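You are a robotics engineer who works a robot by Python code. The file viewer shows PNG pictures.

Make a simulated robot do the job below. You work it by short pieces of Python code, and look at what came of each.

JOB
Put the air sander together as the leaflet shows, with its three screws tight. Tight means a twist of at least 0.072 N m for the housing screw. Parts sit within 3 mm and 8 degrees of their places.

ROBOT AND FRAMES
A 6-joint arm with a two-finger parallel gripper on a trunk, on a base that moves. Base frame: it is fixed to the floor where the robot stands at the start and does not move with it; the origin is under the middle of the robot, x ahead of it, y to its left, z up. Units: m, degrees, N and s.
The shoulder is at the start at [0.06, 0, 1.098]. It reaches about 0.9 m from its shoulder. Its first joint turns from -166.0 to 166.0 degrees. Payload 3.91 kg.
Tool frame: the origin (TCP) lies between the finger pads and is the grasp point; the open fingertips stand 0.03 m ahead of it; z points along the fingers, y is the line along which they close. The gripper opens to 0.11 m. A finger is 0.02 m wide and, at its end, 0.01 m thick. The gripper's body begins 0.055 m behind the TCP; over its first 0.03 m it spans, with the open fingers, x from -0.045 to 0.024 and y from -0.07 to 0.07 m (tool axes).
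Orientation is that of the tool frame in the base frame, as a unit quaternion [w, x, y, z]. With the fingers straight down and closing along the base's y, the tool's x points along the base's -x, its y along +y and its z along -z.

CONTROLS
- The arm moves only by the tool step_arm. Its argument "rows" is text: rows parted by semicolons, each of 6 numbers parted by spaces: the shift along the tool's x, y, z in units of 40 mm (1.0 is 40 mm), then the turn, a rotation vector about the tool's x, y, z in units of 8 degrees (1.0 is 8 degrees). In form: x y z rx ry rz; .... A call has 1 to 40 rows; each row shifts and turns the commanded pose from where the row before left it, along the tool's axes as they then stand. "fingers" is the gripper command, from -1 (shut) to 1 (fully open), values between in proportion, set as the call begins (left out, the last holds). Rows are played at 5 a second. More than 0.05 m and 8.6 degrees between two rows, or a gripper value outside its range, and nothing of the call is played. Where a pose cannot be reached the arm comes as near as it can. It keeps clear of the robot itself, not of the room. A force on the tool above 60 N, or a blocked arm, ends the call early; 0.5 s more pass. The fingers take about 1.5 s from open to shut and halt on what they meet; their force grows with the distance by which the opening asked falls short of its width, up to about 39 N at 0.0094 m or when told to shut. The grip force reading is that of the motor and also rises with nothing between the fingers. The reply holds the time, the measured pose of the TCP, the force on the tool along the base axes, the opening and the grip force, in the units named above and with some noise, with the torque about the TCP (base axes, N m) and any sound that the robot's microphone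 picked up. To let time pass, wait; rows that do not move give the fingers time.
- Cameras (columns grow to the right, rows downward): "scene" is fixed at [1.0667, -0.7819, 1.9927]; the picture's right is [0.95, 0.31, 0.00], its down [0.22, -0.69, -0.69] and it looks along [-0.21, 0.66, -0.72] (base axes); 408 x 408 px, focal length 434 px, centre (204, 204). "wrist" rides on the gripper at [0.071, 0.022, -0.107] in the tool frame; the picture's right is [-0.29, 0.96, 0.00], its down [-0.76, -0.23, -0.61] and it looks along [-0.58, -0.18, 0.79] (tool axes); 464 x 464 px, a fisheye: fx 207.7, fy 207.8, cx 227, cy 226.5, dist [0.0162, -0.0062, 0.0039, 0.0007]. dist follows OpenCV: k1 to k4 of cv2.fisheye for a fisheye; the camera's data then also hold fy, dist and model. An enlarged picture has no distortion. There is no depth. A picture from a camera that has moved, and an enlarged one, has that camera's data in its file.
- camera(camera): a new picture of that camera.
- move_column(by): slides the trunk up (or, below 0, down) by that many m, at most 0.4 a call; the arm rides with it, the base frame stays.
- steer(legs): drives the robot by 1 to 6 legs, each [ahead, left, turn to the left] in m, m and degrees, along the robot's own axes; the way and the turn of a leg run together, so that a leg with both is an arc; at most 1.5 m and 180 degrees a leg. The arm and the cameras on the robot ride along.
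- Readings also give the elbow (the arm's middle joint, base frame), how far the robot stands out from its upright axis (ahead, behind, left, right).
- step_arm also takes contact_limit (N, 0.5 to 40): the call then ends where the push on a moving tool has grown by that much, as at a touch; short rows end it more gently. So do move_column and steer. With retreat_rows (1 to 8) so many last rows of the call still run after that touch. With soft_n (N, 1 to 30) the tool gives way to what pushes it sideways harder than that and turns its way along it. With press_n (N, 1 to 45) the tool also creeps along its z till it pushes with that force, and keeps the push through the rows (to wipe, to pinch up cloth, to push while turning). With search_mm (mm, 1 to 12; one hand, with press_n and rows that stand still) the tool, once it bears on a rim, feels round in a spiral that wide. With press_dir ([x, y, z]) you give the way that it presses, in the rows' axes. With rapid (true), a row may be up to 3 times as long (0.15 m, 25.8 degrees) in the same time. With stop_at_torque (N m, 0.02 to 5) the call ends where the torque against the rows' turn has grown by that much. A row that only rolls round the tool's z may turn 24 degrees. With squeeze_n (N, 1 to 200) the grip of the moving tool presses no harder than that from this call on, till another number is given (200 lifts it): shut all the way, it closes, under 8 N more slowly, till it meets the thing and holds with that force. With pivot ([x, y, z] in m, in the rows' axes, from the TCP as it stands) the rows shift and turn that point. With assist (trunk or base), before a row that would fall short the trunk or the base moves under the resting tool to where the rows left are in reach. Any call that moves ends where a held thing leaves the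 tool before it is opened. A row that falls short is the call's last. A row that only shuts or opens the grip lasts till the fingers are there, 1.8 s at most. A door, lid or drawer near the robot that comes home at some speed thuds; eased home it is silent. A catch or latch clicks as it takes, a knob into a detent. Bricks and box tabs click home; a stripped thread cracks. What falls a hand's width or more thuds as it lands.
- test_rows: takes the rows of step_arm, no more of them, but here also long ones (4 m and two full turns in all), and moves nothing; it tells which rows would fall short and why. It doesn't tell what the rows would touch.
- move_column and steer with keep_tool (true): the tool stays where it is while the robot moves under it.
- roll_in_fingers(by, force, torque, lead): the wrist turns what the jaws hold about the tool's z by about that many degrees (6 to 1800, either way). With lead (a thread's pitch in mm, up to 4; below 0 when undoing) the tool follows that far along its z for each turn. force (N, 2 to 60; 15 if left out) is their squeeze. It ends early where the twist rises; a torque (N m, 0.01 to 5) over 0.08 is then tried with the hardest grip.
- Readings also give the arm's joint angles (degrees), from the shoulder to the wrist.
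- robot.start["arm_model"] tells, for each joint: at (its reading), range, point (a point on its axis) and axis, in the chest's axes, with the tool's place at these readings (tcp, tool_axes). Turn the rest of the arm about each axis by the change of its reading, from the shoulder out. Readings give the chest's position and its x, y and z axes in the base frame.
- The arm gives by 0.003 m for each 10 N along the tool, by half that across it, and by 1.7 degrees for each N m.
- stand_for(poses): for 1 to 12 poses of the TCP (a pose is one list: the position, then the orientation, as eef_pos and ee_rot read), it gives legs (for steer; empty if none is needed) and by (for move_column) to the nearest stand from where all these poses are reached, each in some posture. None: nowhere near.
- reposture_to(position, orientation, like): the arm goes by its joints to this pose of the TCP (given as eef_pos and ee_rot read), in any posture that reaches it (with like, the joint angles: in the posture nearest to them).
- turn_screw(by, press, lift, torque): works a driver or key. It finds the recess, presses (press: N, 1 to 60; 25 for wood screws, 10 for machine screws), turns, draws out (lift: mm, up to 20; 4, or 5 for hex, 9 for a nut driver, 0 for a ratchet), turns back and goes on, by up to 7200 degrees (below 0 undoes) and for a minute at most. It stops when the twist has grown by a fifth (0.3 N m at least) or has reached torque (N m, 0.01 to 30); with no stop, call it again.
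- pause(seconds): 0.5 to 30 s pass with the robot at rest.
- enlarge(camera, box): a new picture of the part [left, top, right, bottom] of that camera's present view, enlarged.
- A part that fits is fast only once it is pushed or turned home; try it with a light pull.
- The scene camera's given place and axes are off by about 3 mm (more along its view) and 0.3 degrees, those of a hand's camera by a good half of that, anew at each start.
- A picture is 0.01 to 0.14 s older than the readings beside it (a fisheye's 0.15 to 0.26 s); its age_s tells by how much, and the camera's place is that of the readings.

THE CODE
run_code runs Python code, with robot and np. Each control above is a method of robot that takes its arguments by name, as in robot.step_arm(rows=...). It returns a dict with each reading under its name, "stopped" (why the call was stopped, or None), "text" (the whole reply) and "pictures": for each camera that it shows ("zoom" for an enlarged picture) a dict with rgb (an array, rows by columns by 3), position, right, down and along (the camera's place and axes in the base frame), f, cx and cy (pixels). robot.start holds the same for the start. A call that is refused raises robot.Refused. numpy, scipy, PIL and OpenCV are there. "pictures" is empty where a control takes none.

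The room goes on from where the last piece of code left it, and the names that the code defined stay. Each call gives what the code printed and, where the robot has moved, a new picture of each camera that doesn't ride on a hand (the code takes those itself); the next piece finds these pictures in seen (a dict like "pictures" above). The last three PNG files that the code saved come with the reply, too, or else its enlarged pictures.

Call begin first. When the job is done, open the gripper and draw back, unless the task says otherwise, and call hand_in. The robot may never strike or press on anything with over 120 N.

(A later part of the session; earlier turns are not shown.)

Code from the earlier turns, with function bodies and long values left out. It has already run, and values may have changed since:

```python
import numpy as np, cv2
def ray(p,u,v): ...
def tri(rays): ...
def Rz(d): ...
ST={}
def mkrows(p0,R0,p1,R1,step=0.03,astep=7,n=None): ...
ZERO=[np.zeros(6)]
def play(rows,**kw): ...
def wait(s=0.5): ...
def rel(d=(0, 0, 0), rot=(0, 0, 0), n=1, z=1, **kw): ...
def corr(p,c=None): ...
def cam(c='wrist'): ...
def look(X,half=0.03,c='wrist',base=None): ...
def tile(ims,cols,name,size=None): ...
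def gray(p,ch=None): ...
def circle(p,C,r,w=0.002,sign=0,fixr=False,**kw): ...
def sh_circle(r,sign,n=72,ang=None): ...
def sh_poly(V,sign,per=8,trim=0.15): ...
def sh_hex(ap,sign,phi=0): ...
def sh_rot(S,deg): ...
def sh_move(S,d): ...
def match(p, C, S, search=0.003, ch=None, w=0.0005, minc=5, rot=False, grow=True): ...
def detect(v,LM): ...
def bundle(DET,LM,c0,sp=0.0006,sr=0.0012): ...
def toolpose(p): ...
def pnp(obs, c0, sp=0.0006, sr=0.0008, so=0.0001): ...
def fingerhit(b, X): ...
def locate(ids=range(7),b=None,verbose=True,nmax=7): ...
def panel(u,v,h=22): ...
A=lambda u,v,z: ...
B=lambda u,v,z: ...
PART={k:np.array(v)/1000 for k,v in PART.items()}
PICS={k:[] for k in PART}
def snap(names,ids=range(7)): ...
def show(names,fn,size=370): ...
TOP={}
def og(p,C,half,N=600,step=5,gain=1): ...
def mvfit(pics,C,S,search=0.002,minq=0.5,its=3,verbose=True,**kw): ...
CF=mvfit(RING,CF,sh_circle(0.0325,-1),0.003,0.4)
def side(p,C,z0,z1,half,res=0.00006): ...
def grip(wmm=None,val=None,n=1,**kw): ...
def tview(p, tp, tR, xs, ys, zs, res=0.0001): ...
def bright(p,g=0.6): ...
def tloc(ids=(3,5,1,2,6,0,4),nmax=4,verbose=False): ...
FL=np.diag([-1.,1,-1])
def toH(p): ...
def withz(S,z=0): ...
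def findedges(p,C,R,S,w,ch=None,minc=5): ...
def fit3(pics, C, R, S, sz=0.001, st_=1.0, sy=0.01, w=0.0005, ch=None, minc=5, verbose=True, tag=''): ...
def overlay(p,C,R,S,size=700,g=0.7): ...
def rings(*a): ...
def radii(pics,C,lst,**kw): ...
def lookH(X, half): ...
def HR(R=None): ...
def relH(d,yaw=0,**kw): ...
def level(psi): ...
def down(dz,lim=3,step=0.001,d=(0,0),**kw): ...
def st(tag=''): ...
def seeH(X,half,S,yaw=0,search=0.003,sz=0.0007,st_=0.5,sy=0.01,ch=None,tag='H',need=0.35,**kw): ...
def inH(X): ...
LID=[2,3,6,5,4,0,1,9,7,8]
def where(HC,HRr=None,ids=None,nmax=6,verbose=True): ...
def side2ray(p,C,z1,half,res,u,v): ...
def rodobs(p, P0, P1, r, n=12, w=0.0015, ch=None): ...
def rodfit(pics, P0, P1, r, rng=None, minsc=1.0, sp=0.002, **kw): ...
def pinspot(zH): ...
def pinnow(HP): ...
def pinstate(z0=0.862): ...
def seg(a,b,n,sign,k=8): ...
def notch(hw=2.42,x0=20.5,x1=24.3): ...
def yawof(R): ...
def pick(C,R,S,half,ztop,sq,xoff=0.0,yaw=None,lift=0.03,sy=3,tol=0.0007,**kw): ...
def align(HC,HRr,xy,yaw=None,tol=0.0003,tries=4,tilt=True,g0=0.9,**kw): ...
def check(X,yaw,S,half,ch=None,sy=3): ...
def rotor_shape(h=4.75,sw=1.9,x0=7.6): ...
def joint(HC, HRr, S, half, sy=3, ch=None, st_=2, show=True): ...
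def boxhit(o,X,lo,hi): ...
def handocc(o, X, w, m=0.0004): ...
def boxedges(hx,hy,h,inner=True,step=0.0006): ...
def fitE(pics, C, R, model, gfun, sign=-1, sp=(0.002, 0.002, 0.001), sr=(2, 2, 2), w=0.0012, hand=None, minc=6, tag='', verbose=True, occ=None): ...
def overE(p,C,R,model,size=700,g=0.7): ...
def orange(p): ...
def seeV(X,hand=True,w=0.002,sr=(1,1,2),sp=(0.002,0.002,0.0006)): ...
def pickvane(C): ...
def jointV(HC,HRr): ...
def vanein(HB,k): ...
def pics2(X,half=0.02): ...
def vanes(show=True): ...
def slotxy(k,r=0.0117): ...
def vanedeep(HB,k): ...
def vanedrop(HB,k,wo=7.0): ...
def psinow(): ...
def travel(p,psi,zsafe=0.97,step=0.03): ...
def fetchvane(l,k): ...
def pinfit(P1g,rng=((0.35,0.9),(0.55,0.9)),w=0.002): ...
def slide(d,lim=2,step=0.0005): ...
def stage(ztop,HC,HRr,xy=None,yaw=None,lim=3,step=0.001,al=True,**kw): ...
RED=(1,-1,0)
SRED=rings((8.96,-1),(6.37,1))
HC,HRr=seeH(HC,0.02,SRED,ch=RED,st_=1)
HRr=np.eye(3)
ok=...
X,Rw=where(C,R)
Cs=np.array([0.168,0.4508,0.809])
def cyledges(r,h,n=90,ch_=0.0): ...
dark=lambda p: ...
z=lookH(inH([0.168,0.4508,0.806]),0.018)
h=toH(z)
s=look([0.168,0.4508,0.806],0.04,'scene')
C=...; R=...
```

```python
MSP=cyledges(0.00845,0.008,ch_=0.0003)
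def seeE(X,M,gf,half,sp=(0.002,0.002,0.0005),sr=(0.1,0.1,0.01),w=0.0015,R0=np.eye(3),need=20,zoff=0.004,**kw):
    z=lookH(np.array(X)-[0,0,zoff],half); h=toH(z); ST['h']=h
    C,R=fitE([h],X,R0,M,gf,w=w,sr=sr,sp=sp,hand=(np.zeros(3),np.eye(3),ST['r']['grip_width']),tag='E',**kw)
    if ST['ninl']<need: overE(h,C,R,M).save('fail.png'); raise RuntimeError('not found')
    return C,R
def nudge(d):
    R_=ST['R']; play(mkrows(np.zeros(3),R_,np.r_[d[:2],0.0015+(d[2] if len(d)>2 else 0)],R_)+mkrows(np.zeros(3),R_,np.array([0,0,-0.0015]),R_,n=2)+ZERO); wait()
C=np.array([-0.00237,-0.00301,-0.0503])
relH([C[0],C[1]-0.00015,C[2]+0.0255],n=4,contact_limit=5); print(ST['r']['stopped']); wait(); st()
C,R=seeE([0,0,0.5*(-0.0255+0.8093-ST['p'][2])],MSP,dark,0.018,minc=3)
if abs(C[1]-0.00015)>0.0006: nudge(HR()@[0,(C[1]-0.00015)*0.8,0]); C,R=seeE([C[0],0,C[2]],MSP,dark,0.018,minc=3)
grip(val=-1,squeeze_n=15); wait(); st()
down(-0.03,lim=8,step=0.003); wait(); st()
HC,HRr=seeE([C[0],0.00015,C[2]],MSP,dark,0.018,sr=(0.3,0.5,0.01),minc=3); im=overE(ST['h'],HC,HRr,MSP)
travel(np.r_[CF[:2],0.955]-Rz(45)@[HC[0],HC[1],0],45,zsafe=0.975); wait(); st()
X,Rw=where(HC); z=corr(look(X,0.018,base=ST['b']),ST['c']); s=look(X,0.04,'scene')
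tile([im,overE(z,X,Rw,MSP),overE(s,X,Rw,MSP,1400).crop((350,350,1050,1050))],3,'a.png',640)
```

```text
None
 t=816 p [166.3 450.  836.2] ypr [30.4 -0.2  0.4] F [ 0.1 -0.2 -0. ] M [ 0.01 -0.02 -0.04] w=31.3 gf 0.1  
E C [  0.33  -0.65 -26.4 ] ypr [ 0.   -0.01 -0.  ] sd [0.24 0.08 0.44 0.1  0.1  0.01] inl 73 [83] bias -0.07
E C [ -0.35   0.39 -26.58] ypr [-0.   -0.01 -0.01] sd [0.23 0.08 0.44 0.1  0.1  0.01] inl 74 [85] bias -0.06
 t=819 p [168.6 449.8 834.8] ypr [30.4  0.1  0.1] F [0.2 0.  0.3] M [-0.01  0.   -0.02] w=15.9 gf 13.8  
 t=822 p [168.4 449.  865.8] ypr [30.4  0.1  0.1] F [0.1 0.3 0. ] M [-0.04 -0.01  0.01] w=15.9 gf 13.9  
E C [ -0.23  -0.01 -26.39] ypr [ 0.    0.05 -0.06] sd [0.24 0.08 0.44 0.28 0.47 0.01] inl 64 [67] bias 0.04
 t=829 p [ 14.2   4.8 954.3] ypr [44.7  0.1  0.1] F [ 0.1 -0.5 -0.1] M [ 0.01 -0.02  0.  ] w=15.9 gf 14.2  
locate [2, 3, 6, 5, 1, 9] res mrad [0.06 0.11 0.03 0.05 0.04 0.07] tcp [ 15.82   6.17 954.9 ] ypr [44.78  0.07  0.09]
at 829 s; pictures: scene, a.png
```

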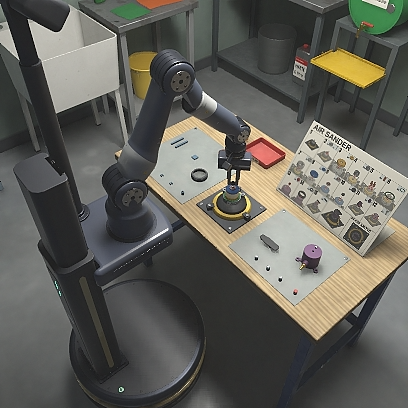

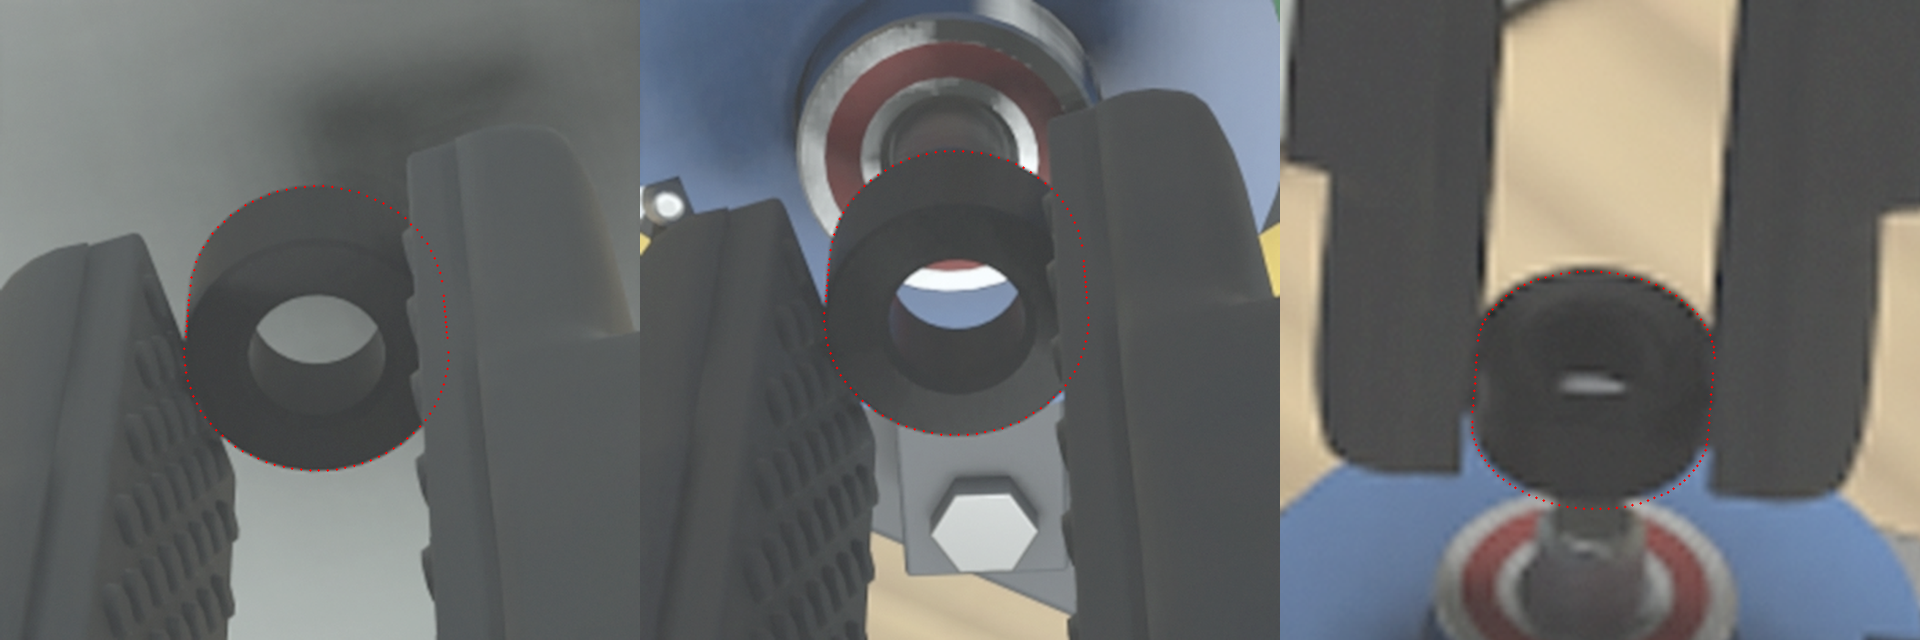

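```python
H=ST['tR']@FL
X,Rw=fitE([z,s],X,Rw,MSP,dark,w=0.001,sp=(0.001,0.001,0.001),sr=(0.3,0.3,0.01),hand=(ST['tp'],H,ST['r']['grip_width']),tag='joint')
HC=H.T@(X-ST['tp']); print(HC*1000); HC=0.5*(HC+[-0.0007,0.00014,-0.0255]); HRr=np.eye(3)
ok=stage(0.9135,HC,HRr,xy=CF[:2],tries=4,tol=0.0003,step=0.0006,g0=0.8,tilt=False,lim=2.5)
if ok:
    r=down(0.003,lim=6,step=0.0005); print(r['stopped']); wait(); st()
X,Rw=where(HC); print(X*1000)
_=pics2(np.r_[CF[:2],0.908],0.022)
```

```text
joint C [ 15.18   5.81 929.44] ypr [44.78  0.07  0.09] sd [0.04 0.04 0.06 0.26 0.27 0.01] inl 143 [65, 89] bias -0.02
[ -0.713    0.1429 -25.4617]
  part [ 15.19   5.81 929.42] ypr [44.78  0.07  0.09] err [ 0.84 -0.23]
  part [ 15.9    5.52 928.7 ] ypr [44.77  0.08  0.1 ] err [0.13 0.07]
 t=837 p [ 17.2   5.6 939.4] ypr [44.7  0.1  0.1] F [-0.9  0.6 -0.4] M [-0.01  0.04 -0.02] w=15.9 gf 13.7  
  now [ 16.5    5.23 913.32] [44.78  0.14  0.11]
stopped in row 7: the force on the tool changed by as much as was asked; the commanded pose now lies on the row's line, as far along as the tool got
 t=839 p [ 16.6   5.9 939.5] ypr [44.7  0.2  0.1] F [-2.4  0.5  2.4] M [ 0.    0.04 -0.01] w=15.9 gf 13.5  
locate [2, 3, 6, 5, 1, 9] res mrad [0.03 0.04 0.03 0.04 0.03 0.04] tcp [ 16.68   5.87 938.96] ypr [44.76  0.19  0.07]
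[ 15.9887   5.5011 913.4813]
at 839 s; pictures: scene, a.png
```

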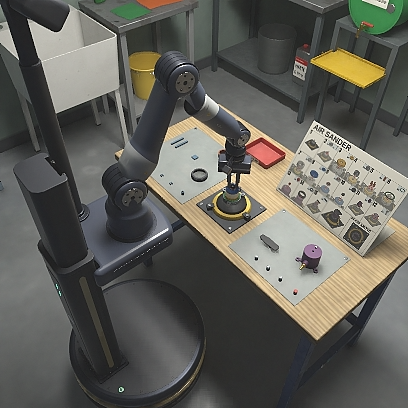

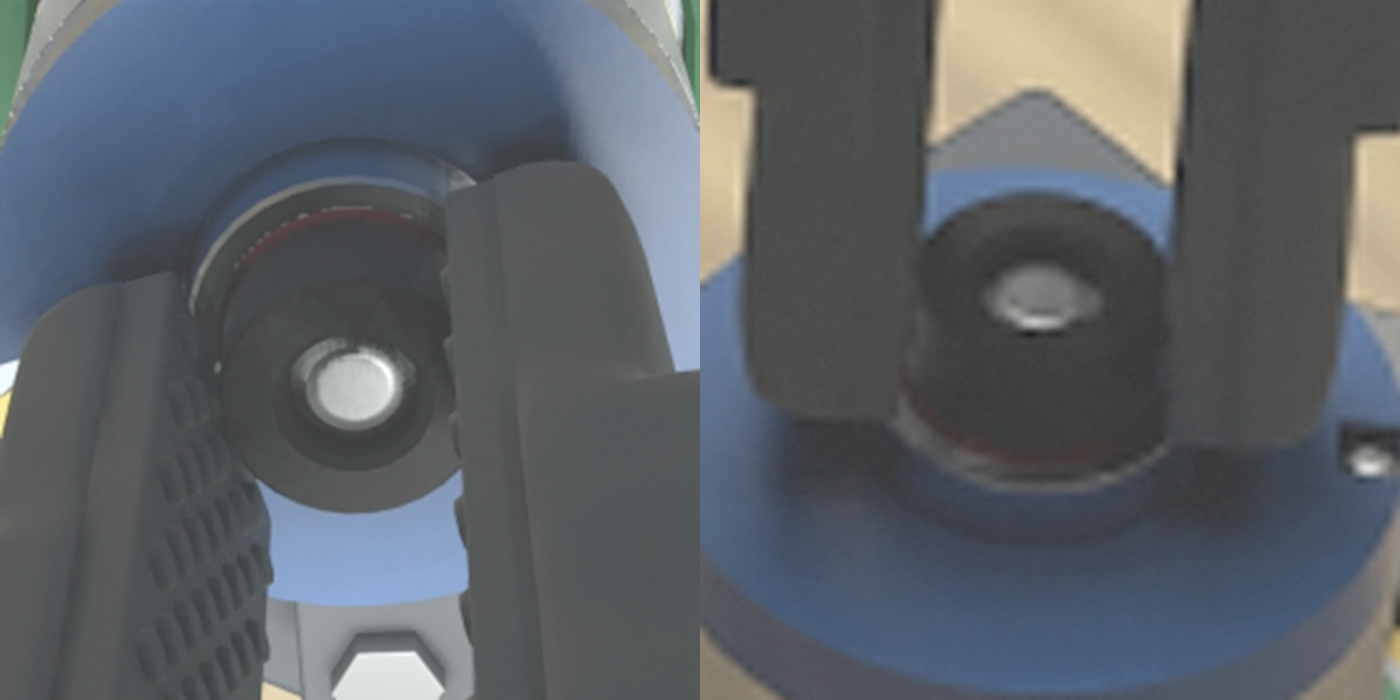

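```python
rel((-0.0003,0,0.001)); wait(); st(); grip(26); wait(); st()
rel((0,0,0.04),n=5); grip(70); wait(); st()
tloc(LID,6); X=np.r_[CF[:2],0.9133]; z=corr(look(X-[0,0,0.012],0.036,base=ST['b']),ST['c']); s=look(X-[0,0,0.02],0.045,'scene')
for hh in (0.008,0.009):
    fitE([z,s],np.r_[CF[:2],0.9047+hh],np.eye(3),cyledges(0.00845,hh,ch_=0.0003),dark,w=0.001,sp=(0.001,0.001,0.001),sr=(0.3,0.3,0.01),tag='h')
tile([bright(z,0.7)['rgb'],bright(s,0.7)['rgb']],2,'a.png',800)
grip(110)
PART['house']=np.array([0.049,-0.3545,0.835,0.062]); PICS['house']=[]
for p,psi in [((0.09,-0.33,0.97),0),((0.05,-0.31,0.97),-60),((0.04,-0.36,0.97),45)]:
    travel(p,psi,zsafe=0.97); wait(); st(); b=cam(); PICS['house'].append(look(PART['house'][:3],0.062,base=b))
PICS['house'].append(look(PART['house'][:3],0.065,'scene'))
tile([bright(p,0.6)['rgb'] for p in PICS['house']],2,'b.png',800)
```

```text
t=840 p [ 16.6   5.9 939.5] ypr [44.7  0.2  0.1] F [-2.5 -0.7 -1.7] M [-0.01  0.   -0.01] w=15.9 gf 14.1  
 t=841 p [ 17.8   5.9 940.4] ypr [44.7  0.2  0.1] F [0.1 0.  0.1] M [-0.02 -0.   -0.01] w=26.0 gf 0.0  
 t=844 p [ 16.3   4.7 979.6] ypr [44.7  0.3  0. ] F [-0.4 -0.3 -0.1] M [ 0.02 -0.01  0.01] w=69.5 gf 0.0  
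h C [ 15.79   5.52 912.83] ypr [ 0.   -0.21  0.09] sd [0.04 0.03 0.06 0.24 0.25 0.01] inl 165 [106, 96] bias 0.28
h C [ 15.87   5.54 913.16] ypr [ 0.    0.09 -0.21] sd [0.04 0.03 0.06 0.23 0.25 0.01] inl 189 [110, 101] bias 0.20
 t=850 p [  92.  -329.2  969.5] ypr [ 0.2 -0.1  0.1] F [-0.2  0.4  0. ] M [-0.03  0.05  0.01] w=109.5 gf 0.0  
 t=854 p [  49.9 -311.8  969.2] ypr [-60.3  -0.3   0. ] F [-0.3  0.2 -0.1] M [ 0.01  0.01 -0.01] w=109.5 gf 0.0  
 t=860 p [  40.  -360.4  969.8] ypr [45.1  0.2 -0.3] F [-0.  -0.2 -0.2] M [0.03 0.02 0.  ] w=109.5 gf 0.0
at 860 s; pictures: scene, a.png, b.png
```

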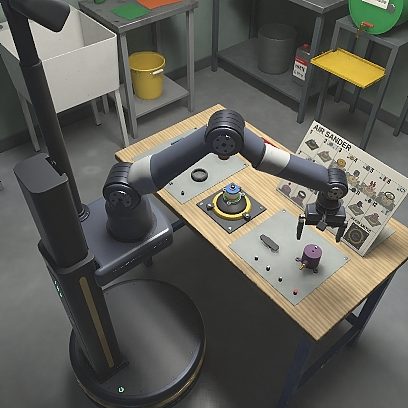

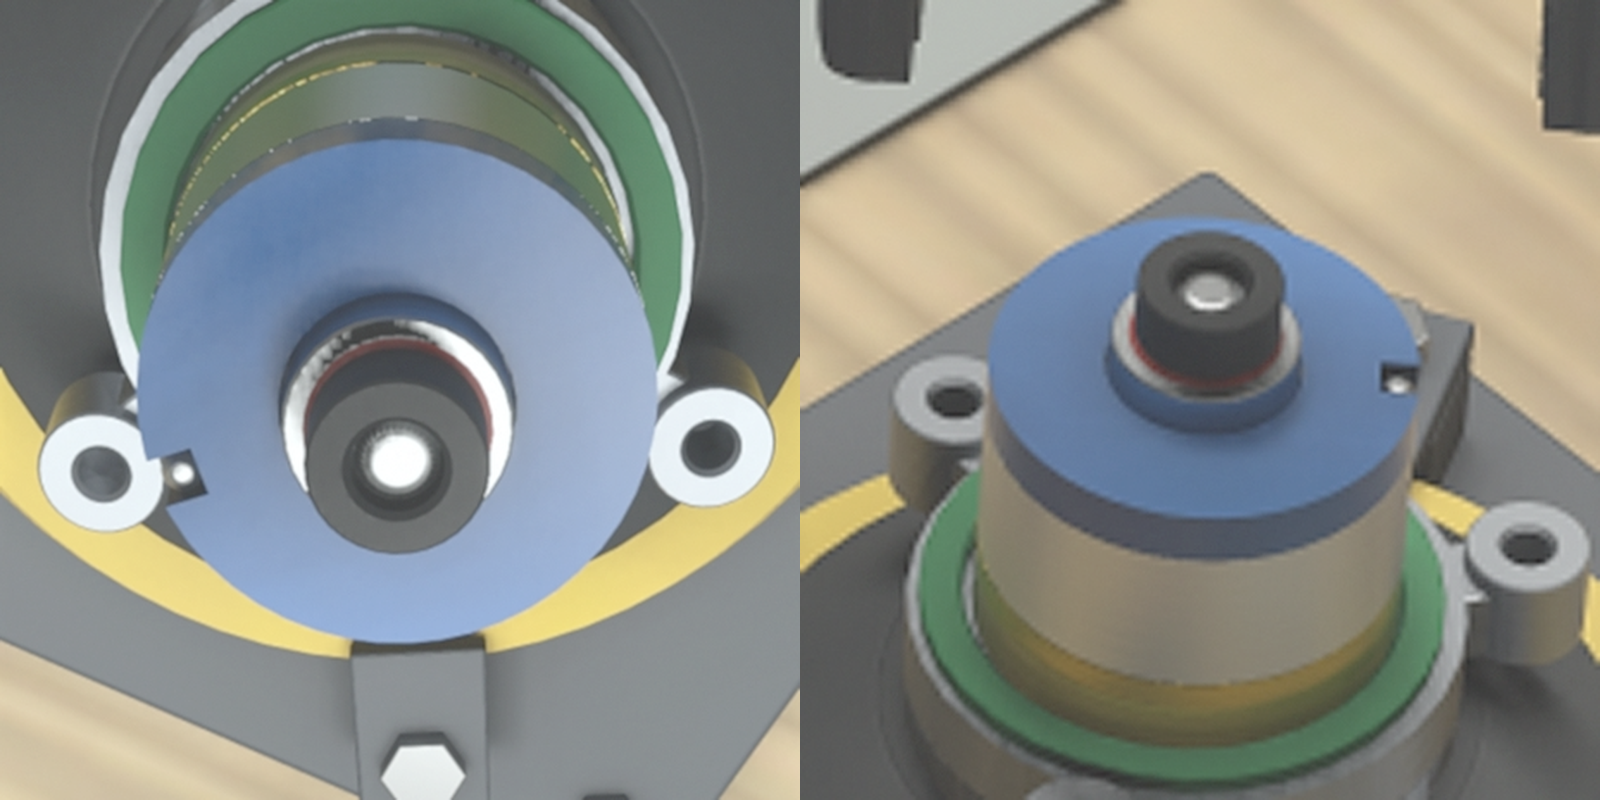

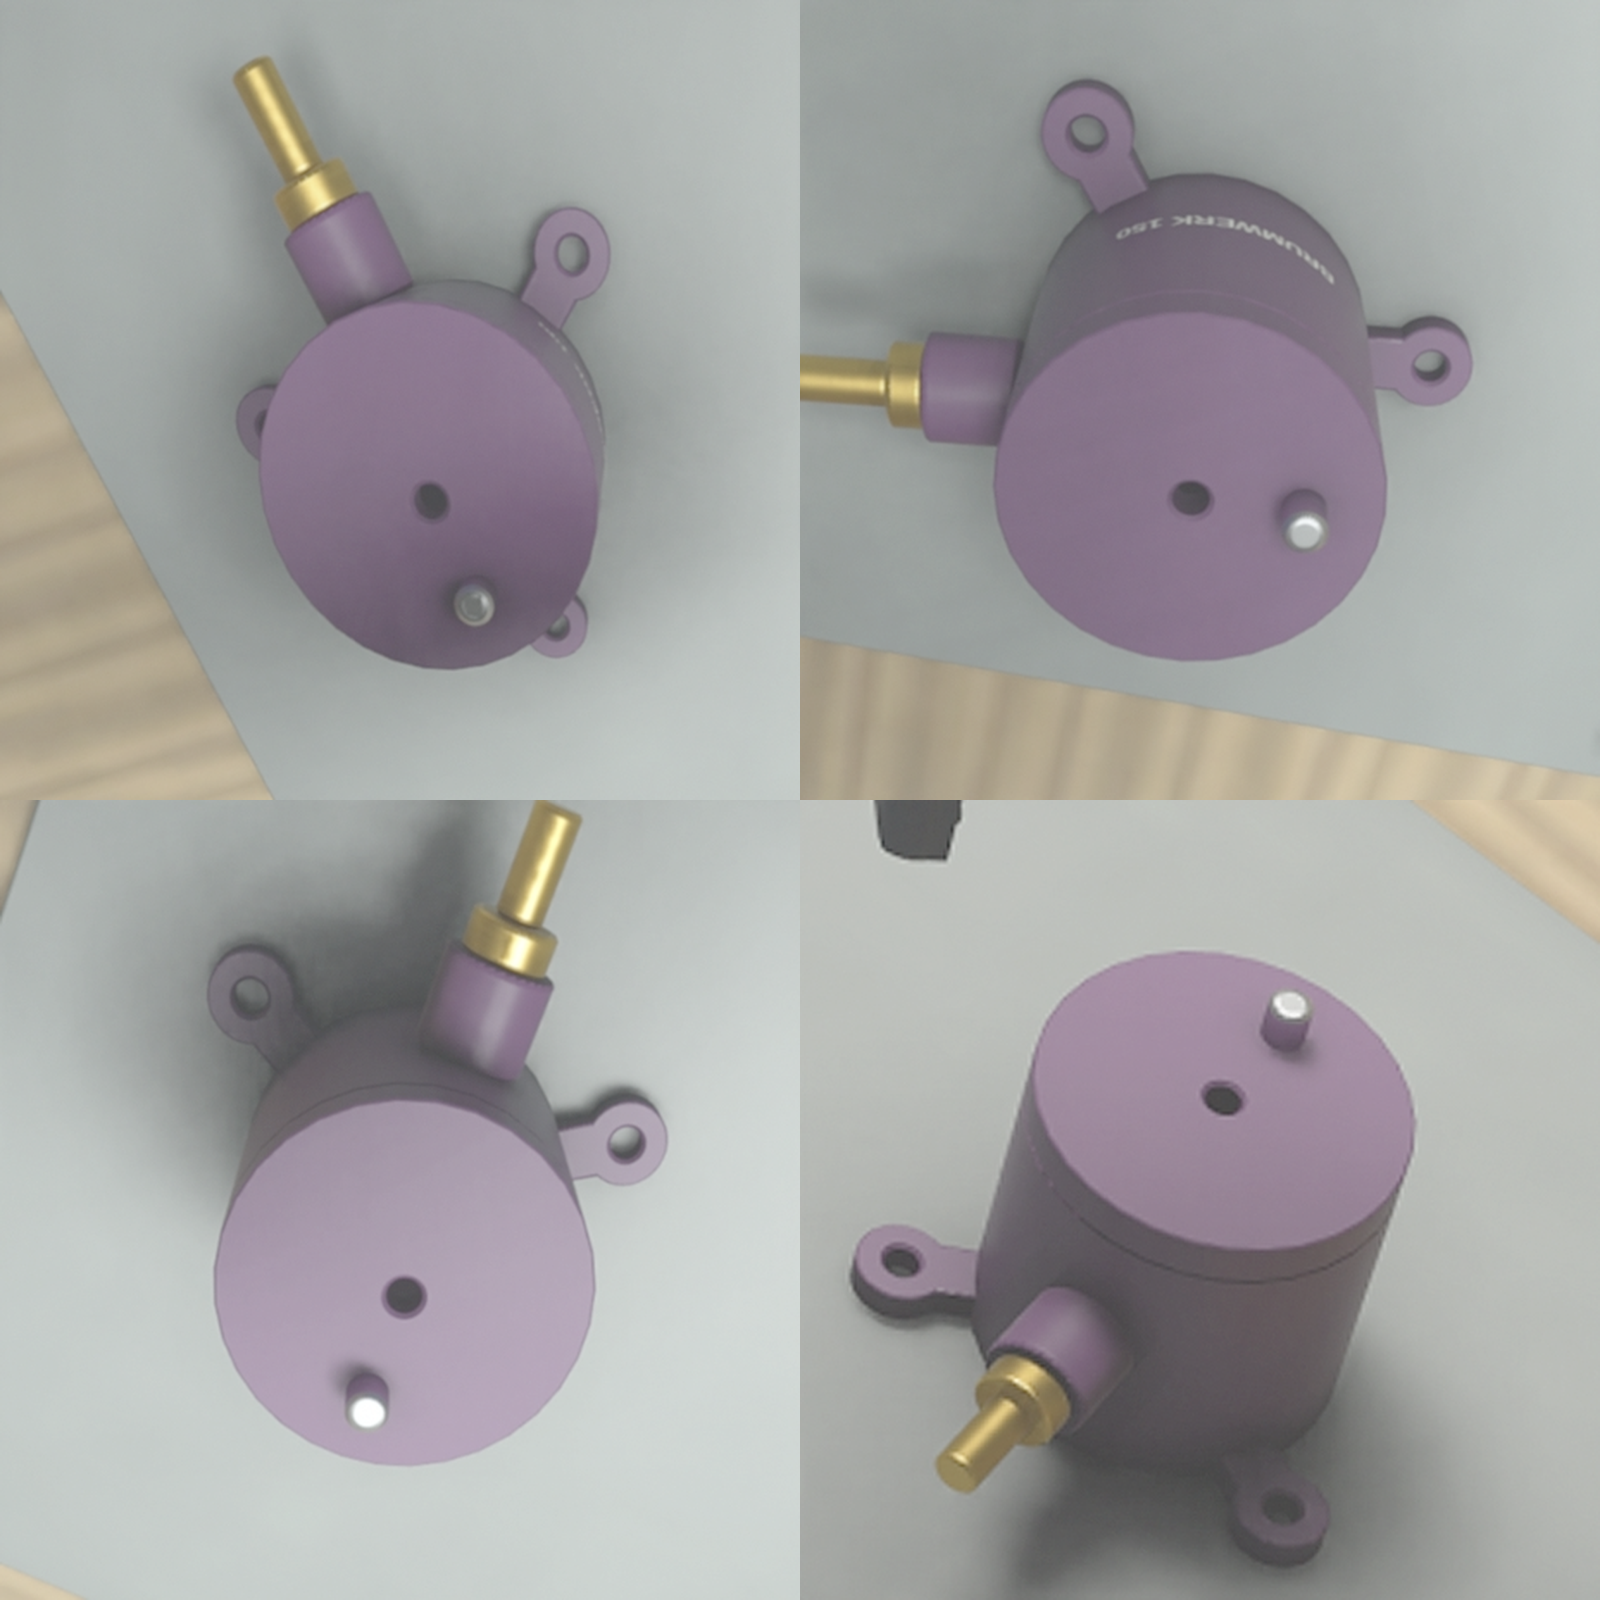

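```python
HPI=PICS['house']
def tr(d): 
    X,e=tri([ray(HPI[k],u*HPI[k]['rgb'].shape[0]/800,v*HPI[k]['rgb'].shape[0]/800) for k,(u,v) in d.items()]); return X,np.round(np.array(e)*1000,2)
F={}
for n,d in dict(hole={0:(431,501),1:(391,498),2:(404,497),3:(423,297)},peg={0:(474,606),1:(505,533),2:(368,613),3:(492,205)},A={0:(572,254),1:(287,132),2:(626,343),3:(101,461)},B={0:(556,625),1:(631,365)},C={2:(250,197),3:(483,707)}).items():
    F[n],e=tr(d); v=F[n]-F['hole']; print(n,np.round(F[n]*1000,1),e,'r %.1f ang %.1f dz %.1f'%(np.hypot(v[0],v[1])*1000,np.degrees(np.arctan2(v[1],v[0])),v[2]*1000))
C=mvfit(HPI[:3],F['hole'],sh_circle(0.029,0,96),0.003,0.3); print([circle(p,C,0.029,0.002)[1] for p in HPI[:3]])
tile([og(bright(HPI[1]),F['hole'],0.034,640),og(bright(HPI[1]),F['A'],0.012,640,2),og(bright(HPI[0]),F['A'],0.012,640,2)],3,'a.png')
```

```text
hole [  48.4 -353.5  861.8] [1.06 0.94 0.22 0.48] r 0.0 ang 0.0 dz 0.0
peg [  65.3 -351.2  869.4] [1.09 0.89 0.13 0.59] r 17.0 ang 7.6 dz 7.6
A [  23.2 -321.2  807.2] [0.96 1.02 0.31 0.41] r 41.0 ang 128.0 dz -54.5
B [  87.7 -345.9  812.8] [0.55 0.55] r 40.0 ang 10.9 dz -49.0
C [  33.2 -392.1  807.9] [0.24 0.24] r 41.5 ang -111.6 dz -53.9
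[  48.35 -353.33  862.68] n 3 err [1.04 0.85 0.39] grow 0.18 turn 0.0
[np.float64(0.029026377373302346), np.float64(0.029338759540070643), np.float64(0.02916047223586505)]
at 860 s; pictures: a.png
```

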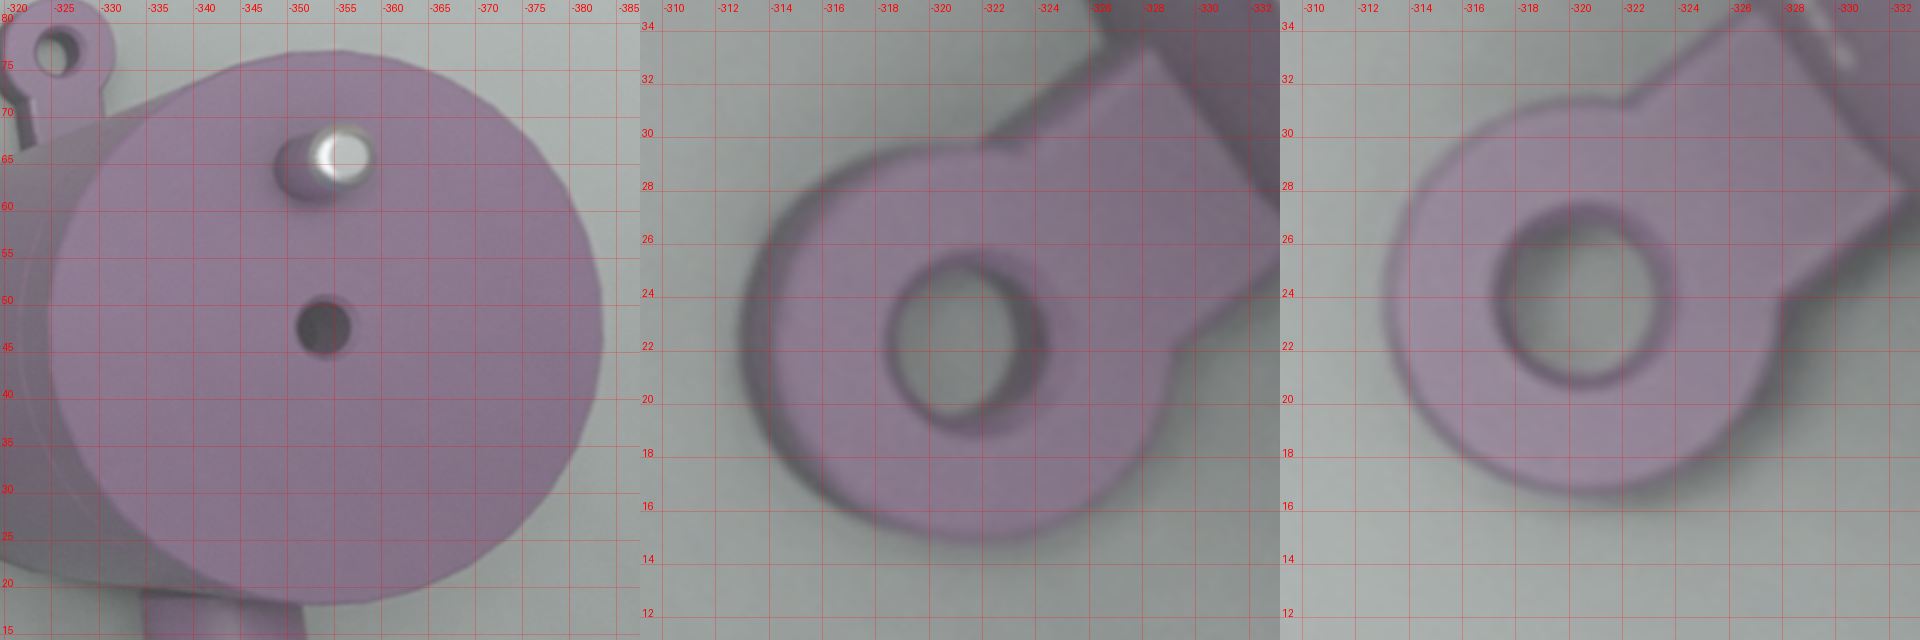

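```python
def house_shape(rt=0.0292,zl=-0.0545,rl=0.0411,lugs=(120,-120,0),ro=0.0073,rh=0.0035):
    S=[withz(sh_circle(rt,0,120)),withz(sh_circle(0.0035,0,20))]
    for a in lugs:
        q=sh_move(np.r_[sh_circle(ro,0,ang=np.arange(-130,131,6)),sh_circle(rh,0,24)],[rl,0]); S.append(withz(sh_rot(q,a),zl))
    return np.concatenate(S)
PUR=(0.5,-1,0.5)
TOP['house']=np.array([0.0484,-0.3535,0.8617])
grip(78)
travel([0.0484,-0.3535,0.912],8,zsafe=0.97); wait(); st()
z=lookH(inH(TOP['house'])-[0,0,0.025],0.058); h=toH(z)
SH0=house_shape(lugs=())
C,R=seeH(inH(TOP['house']),0.042,SH0[:,:5],sz=0.001,st_=0.2,sy=0.01); h1=ST['h']
for zl in (-0.053,-0.054,-0.055,-0.056):
    SH=house_shape(zl=zl,lugs=(120,-120)); C2,R2=fit3([h],C,np.eye(3),SH,sz=0.001,st_=0.2,sy=3,w=0.001,tag=str(zl))
SH=house_shape(lugs=(120,-120)); C2,R2=fit3([h],C,np.eye(3),SH,sz=0.001,st_=0.2,sy=3,w=0.001)
tile([overlay(h1,C,R,SH0,900),overlay(h,C2,R2,SH,900)],2,'a.png')
```

```text
t=865 p [  47.9 -352.6  910.5] ypr [8.1 0.  0.3] F [ 0.3 -0.3  0. ] M [ 0.01 -0.01  0.01] w=77.6 gf 0.0  
H C [ -0.37  -0.32 -47.54] yaw,pitch,roll [ 0.    0.07 -0.11] sd [0.04 0.02 0.08 0.09 0.1  0.01] inl 124/140 bias -0.00
-0.053 C [ -0.29  -0.35 -47.67] yaw,pitch,roll [-0.08  0.01  0.02] sd [0.03 0.02 0.06 0.04 0.04 0.04] inl 188/276 bias 0.00
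-0.054 C [ -0.23  -0.35 -47.83] yaw,pitch,roll [-0.19 -0.26 -0.3 ] sd [0.03 0.02 0.05 0.03 0.03 0.04] inl 217/276 bias 0.00
-0.055 C [ -0.25  -0.32 -47.76] yaw,pitch,roll [-0.32 -0.49 -0.47] sd [0.03 0.02 0.06 0.03 0.04 0.04] inl 193/276 bias -0.00
-0.056 C [ -0.22  -0.34 -47.82] yaw,pitch,roll [-0.99 -0.24 -0.41] sd [0.03 0.02 0.06 0.04 0.04 0.05] inl 179/276 bias -0.00
 C [ -0.25  -0.33 -47.8 ] yaw,pitch,roll [-0.24 -0.4  -0.4 ] sd [0.03 0.02 0.05 0.03 0.03 0.04] inl 214/276 bias -0.00
at 865 s; pictures: scene, a.png
```

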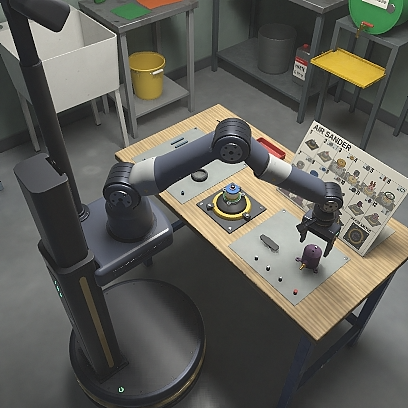

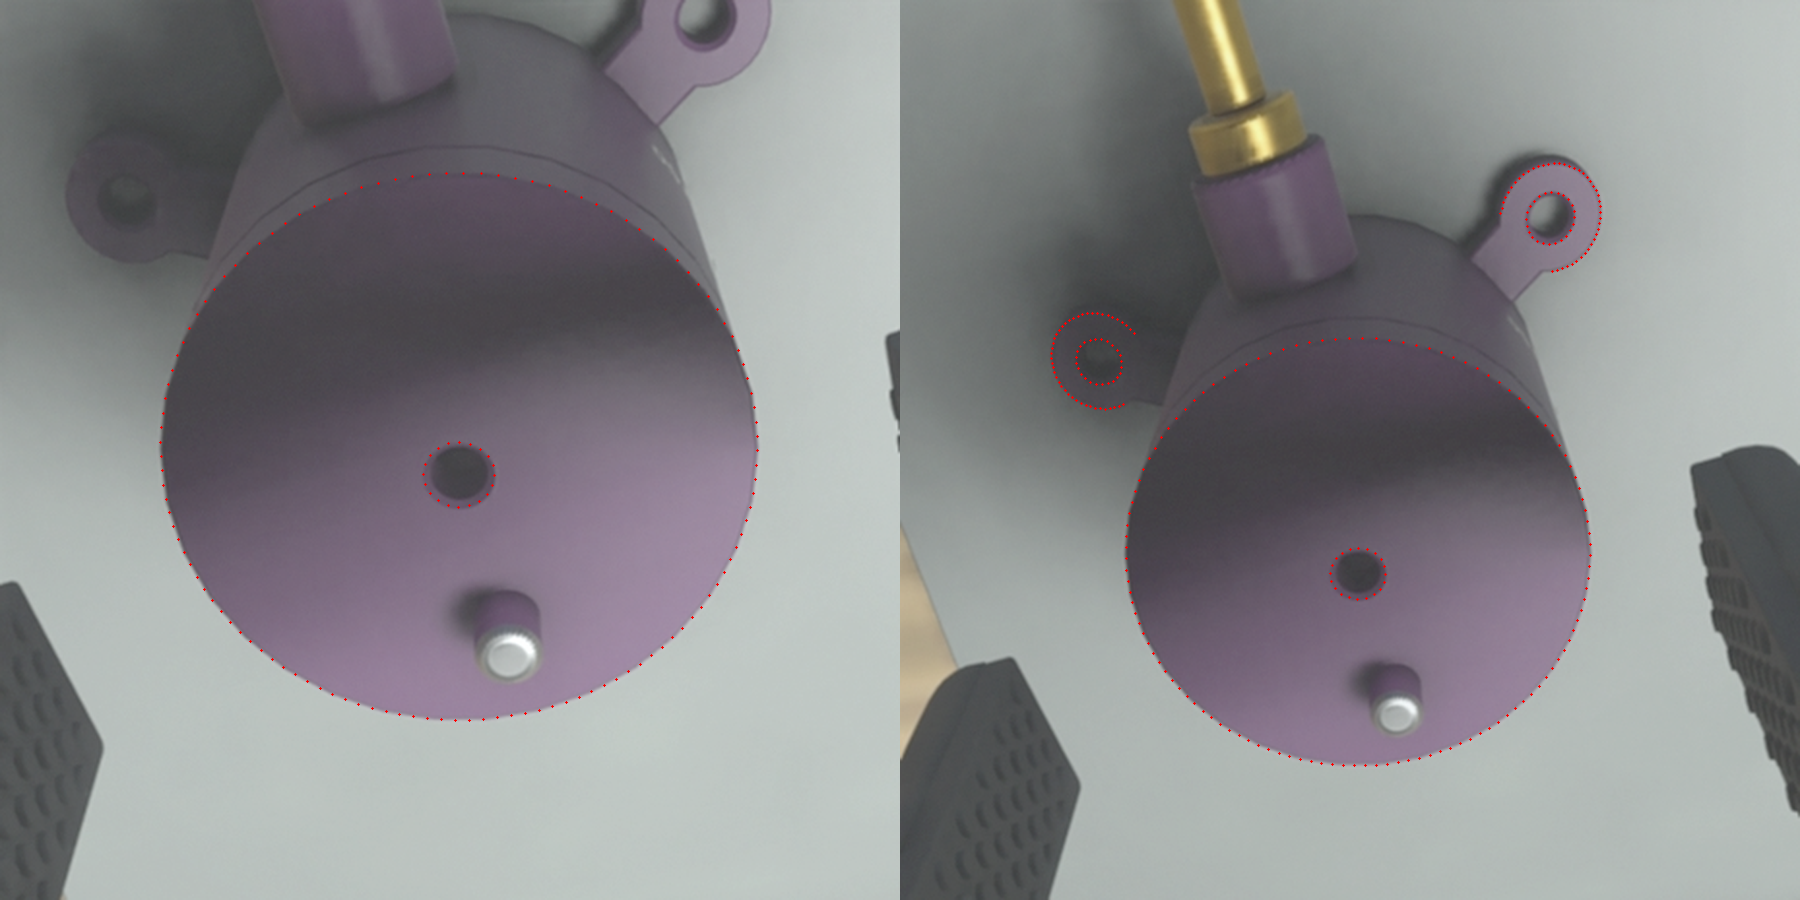

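```python
HC,HRr=pick(C,np.eye(3),SH0[:,:5],0.042,-0.009,32,sy=0.01,sz=0.001,lift=0.03)
travel(np.r_[CF[:2],0.992]-Rz(90.2)@[HC[0],HC[1],0],90.2,zsafe=1.0); wait(); st()
X,Rw=where(HC,HRr); z=corr(look(X-[0,0,0.028],0.058,base=ST['b']),ST['c']); s=look(X-[0,0,0.028],0.06,'scene')
for zl in (-0.053,-0.0535,-0.054,-0.0545,-0.055):
    SH=house_shape(zl=zl); C2,R2=fit3([z,s],X,Rw,SH,sz=0.001,st_=1,sy=3,w=0.001,tag=str(zl))
SH=house_shape(zl=-0.054); C2,R2=fit3([z,s],X,Rw,SH,sz=0.001,st_=1,sy=3,w=0.001)
tile([overlay(z,C2,R2,SH,900),overlay(s,C2,R2,SH,900)],2,'a.png')
```

```text
t=868 p [  48.6 -355.   872. ] ypr [8.1 0.  0.3] F [ 0.1 -0.1 -0.1] M [0.   0.   0.01] w=77.6 gf 0.0  
H C [-0.08 -0.27 -9.14] yaw,pitch,roll [ 0.    0.08 -0.16] sd [0.04 0.02 0.07 0.08 0.08 0.01] inl 120/140 bias -0.00
 t=869 p [  48.1 -353.   872.7] ypr [8.1 0.1 0.2] F [-0.4  0.2  2.1] M [-0.07 -0.03  0.  ] w=58.5 gf 31.1  
 t=872 p [  47.7 -353.8  901.3] ypr [8.1 0.1 0.3] F [ 0.4 -0.1 -1.3] M [-0.01  0.    0.02] w=58.5 gf 30.6  
H C [-0.    0.36 -9.56] yaw,pitch,roll [ 0.    0.21 -0.07] sd [0.06 0.02 0.1  0.09 0.11 0.01] inl 95/140 bias -0.00
 t=879 p [ 16.    6.5 991.4] ypr [89.9 -0.  -0.1] F [-0.2 -0.1 -0.7] M [0.02 0.02 0.02] w=58.5 gf 30.9  
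locate [3, 6, 5, 1, 9, 8] res mrad [0.09 0.07 0.   0.02 0.11 0.05] tcp [ 16.3    7.1  991.12] ypr [89.92  0.01 -0.03]
-0.053 C [ 16.08   7.29 981.16] yaw,pitch,roll [90.    0.23 -0.03] sd [0.02 0.03 0.03 0.03 0.03 0.03] inl 253/688 bias -0.00
-0.0535 C [ 16.11   7.36 981.03] yaw,pitch,roll [90.03  0.06  0.03] sd [0.02 0.03 0.03 0.03 0.03 0.03] inl 283/688 bias -0.00
-0.054 C [ 16.08   7.4  981.01] yaw,pitch,roll [89.97 -0.11  0.13] sd [0.02 0.02 0.03 0.02 0.03 0.03] inl 339/688 bias -0.00
-0.0545 C [ 16.01   7.39 981.12] yaw,pitch,roll [89.96 -0.27  0.29] sd [0.02 0.02 0.03 0.02 0.03 0.03] inl 335/688 bias 0.00
-0.055 C [ 16.01   7.4  981.18] yaw,pitch,roll [89.95 -0.27  0.44] sd [0.02 0.02 0.03 0.02 0.03 0.03] inl 291/688 bias -0.00
 C [ 16.08   7.4  981.01] yaw,pitch,roll [89.97 -0.11  0.13] sd [0.02 0.02 0.03 0.02 0.03 0.03] inl 339/688 bias -0.00
at 879 s; pictures: scene, a.png
```

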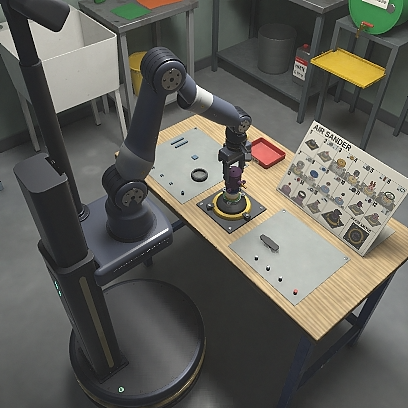

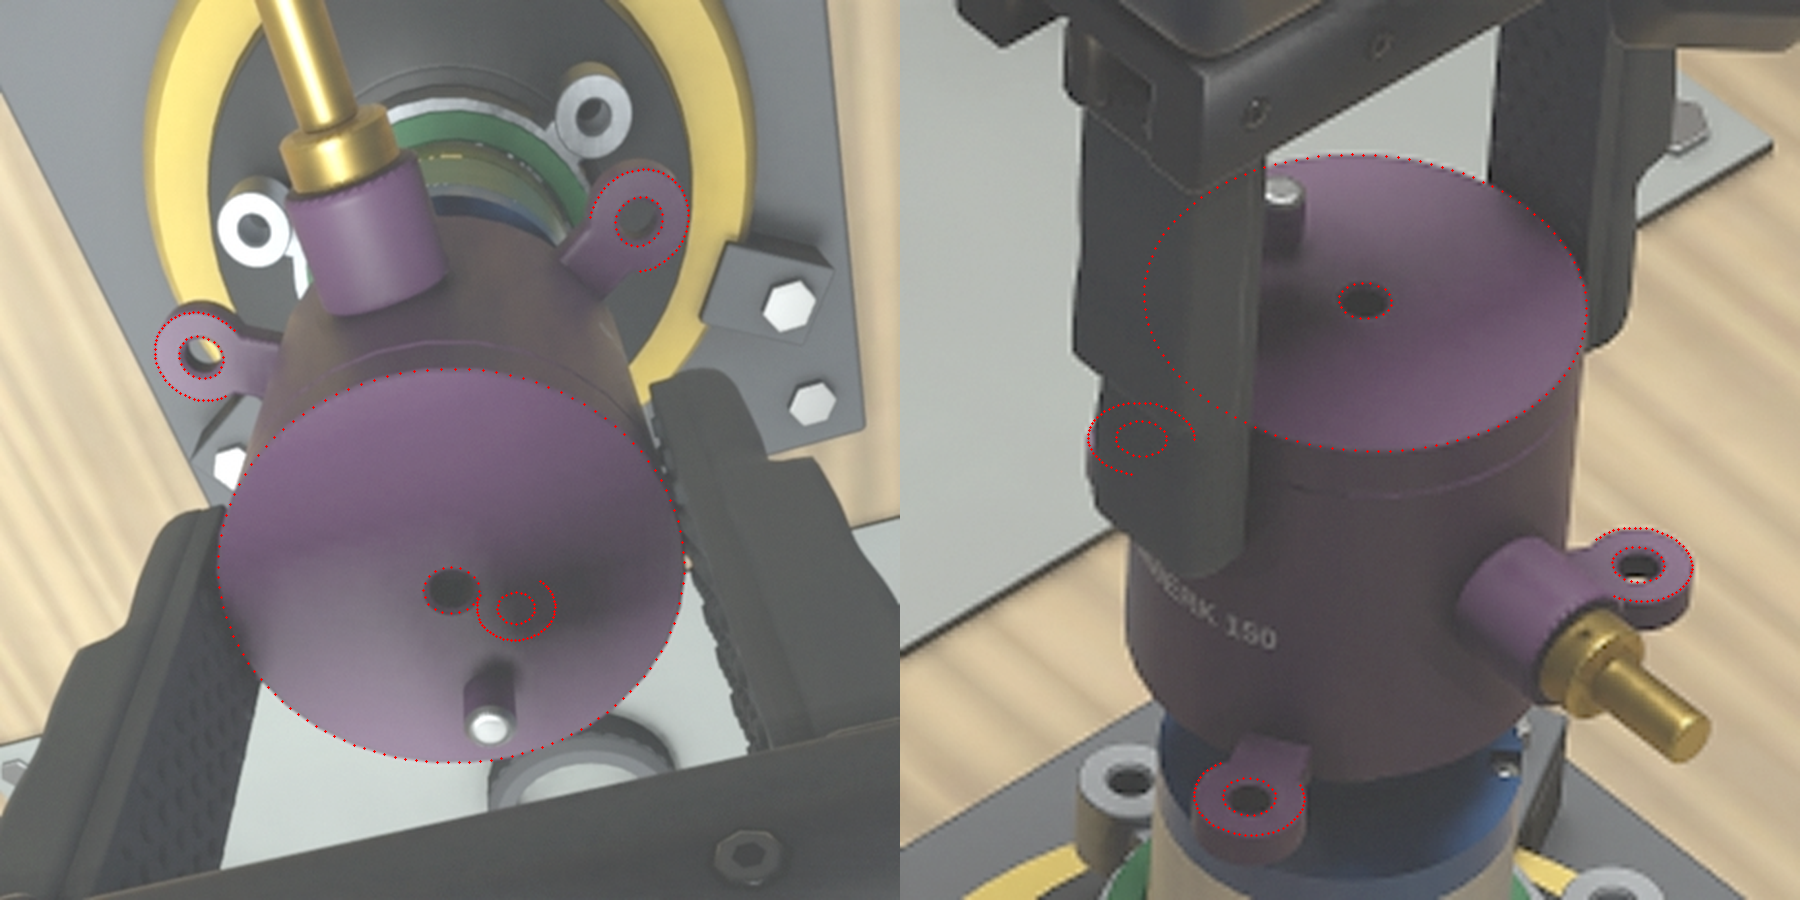

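```python
SH=house_shape(zl=-0.0542); C2,R2=fit3([z,s],X,Rw,SH,sz=0.001,st_=1,sy=3,w=0.001)
H=ST['tR']@FL; HC=H.T@(C2-ST['tp']); HRr=H.T@R2; HB=HC+HRr@[0,0,-0.057]; print(HC*1000,HB*1000)
SC=np.array([0.01585,0.00548])
ok=stage(0.9055,HB,HRr,xy=SC,yaw=90.22,tries=2,tol=0.0005,step=0.0015)
if ok: ok=stage(0.894,HB,HRr,xy=SC,yaw=90.22,tries=4,tol=0.0003,g0=0.6,lim=3,step=0.0005,tilt=False)
_=pics2(np.r_[CF[:2],0.9],0.055)
```

```text
C [ 16.05   7.4  981.04] yaw,pitch,roll [89.95 -0.18  0.19] sd [0.02 0.02 0.03 0.02 0.02 0.03] inl 351/688 bias -0.00
[  0.3041   0.2509 -10.0759] [  0.5238   0.0604 -67.0752]
  part [ 16.23   7.59 924.04] ypr [89.95 -0.18  0.19] err [-0.38 -2.11]
  part [ 16.22   6.33 923.5 ] ypr [90.45  0.19 -0.25] err [-0.37 -0.85]
 t=884 p [ 17.7   4.4 972.8] ypr [90.4  0.5 -0.4] F [-0.  -0.1 -1.4] M [-0.01 -0.01  0.03] w=58.5 gf 30.3  
  now [ 16.58   5.42 905.97] [90.45  0.18 -0.27]
  part [ 16.58   5.42 905.97] ypr [90.45  0.18 -0.26] err [-0.73  0.06]
  part [ 16.55   5.59 905.61] ypr [90.45  0.17 -0.26] err [-0.7  -0.11]
  part [ 16.46   5.53 905.24] ypr [90.45  0.19 -0.25] err [-0.61 -0.05]
  part [ 15.59   5.19 905.69] ypr [90.45  0.17 -0.25] err [0.26 0.29]
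 t=894 p [ 15.7   3.5 960.9] ypr [90.4  0.3 -0.5] F [-0.1 -0.  -1.4] M [0.01 0.01 0.02] w=58.5 gf 31.0  
  now [ 15.7    5.32 893.23] [90.45  0.2  -0.24]
at 894 s; pictures: scene, a.png
```

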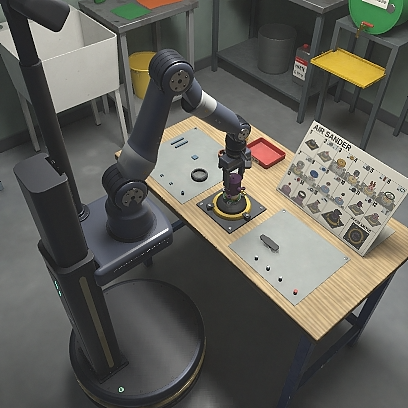

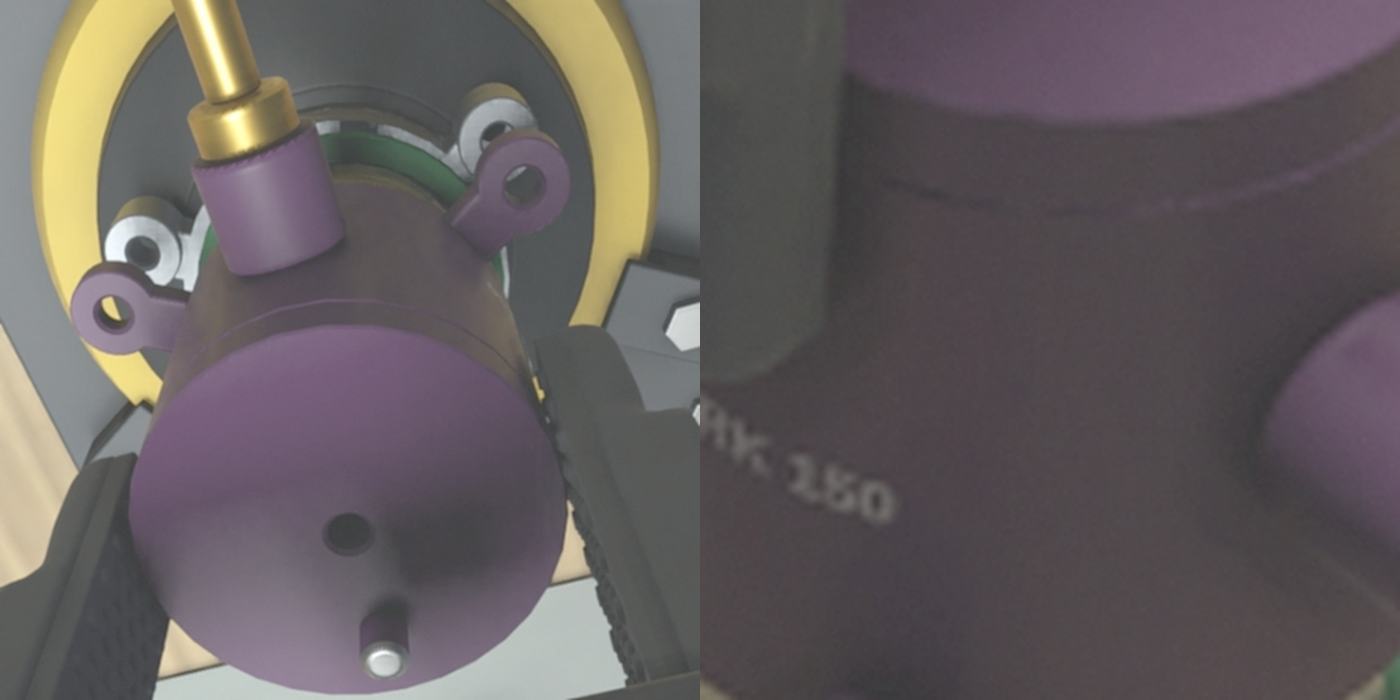

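```python
ok=stage(0.8675,HB,HRr,al=False,lim=4,step=0.001)
X,Rw=where(HC,HRr); z=corr(look(X-[0,0,0.035],0.058,base=ST['b']),ST['c']); s=look(X-[0,0,0.035],0.06,'scene')
C2,R2=fit3([z,s],X,Rw,SH,sz=0.001,st_=1,sy=3,w=0.0007); print('bottom',(C2+R2@[0,0,-0.057])*1000)
tile([overlay(z,C2,R2,SH,900),bright(s,0.7)['rgb']],2,'a.png',900)
```

```text
t=900 p [ 15.7   2.1 935.6] ypr [90.4  0.3 -0.5] F [ 0.1  0.3 -1.2] M [ 0.    0.   -0.02] w=58.5 gf 30.4  
  now [ 15.41   5.59 867.94] [90.46  0.19 -0.29]
locate [3, 6, 5, 1] res mrad [0.19 0.08 0.12 0.05] tcp [ 15.92   5.67 935.02] ypr [90.44  0.38 -0.52]
 C [ 15.61   5.86 924.89] yaw,pitch,roll [90.43  0.1  -0.19] sd [0.02 0.02 0.03 0.02 0.02 0.03] inl 341/688 bias -0.00
bottom [ 15.5051   5.6667 867.8939]
at 900 s; pictures: scene, a.png
```

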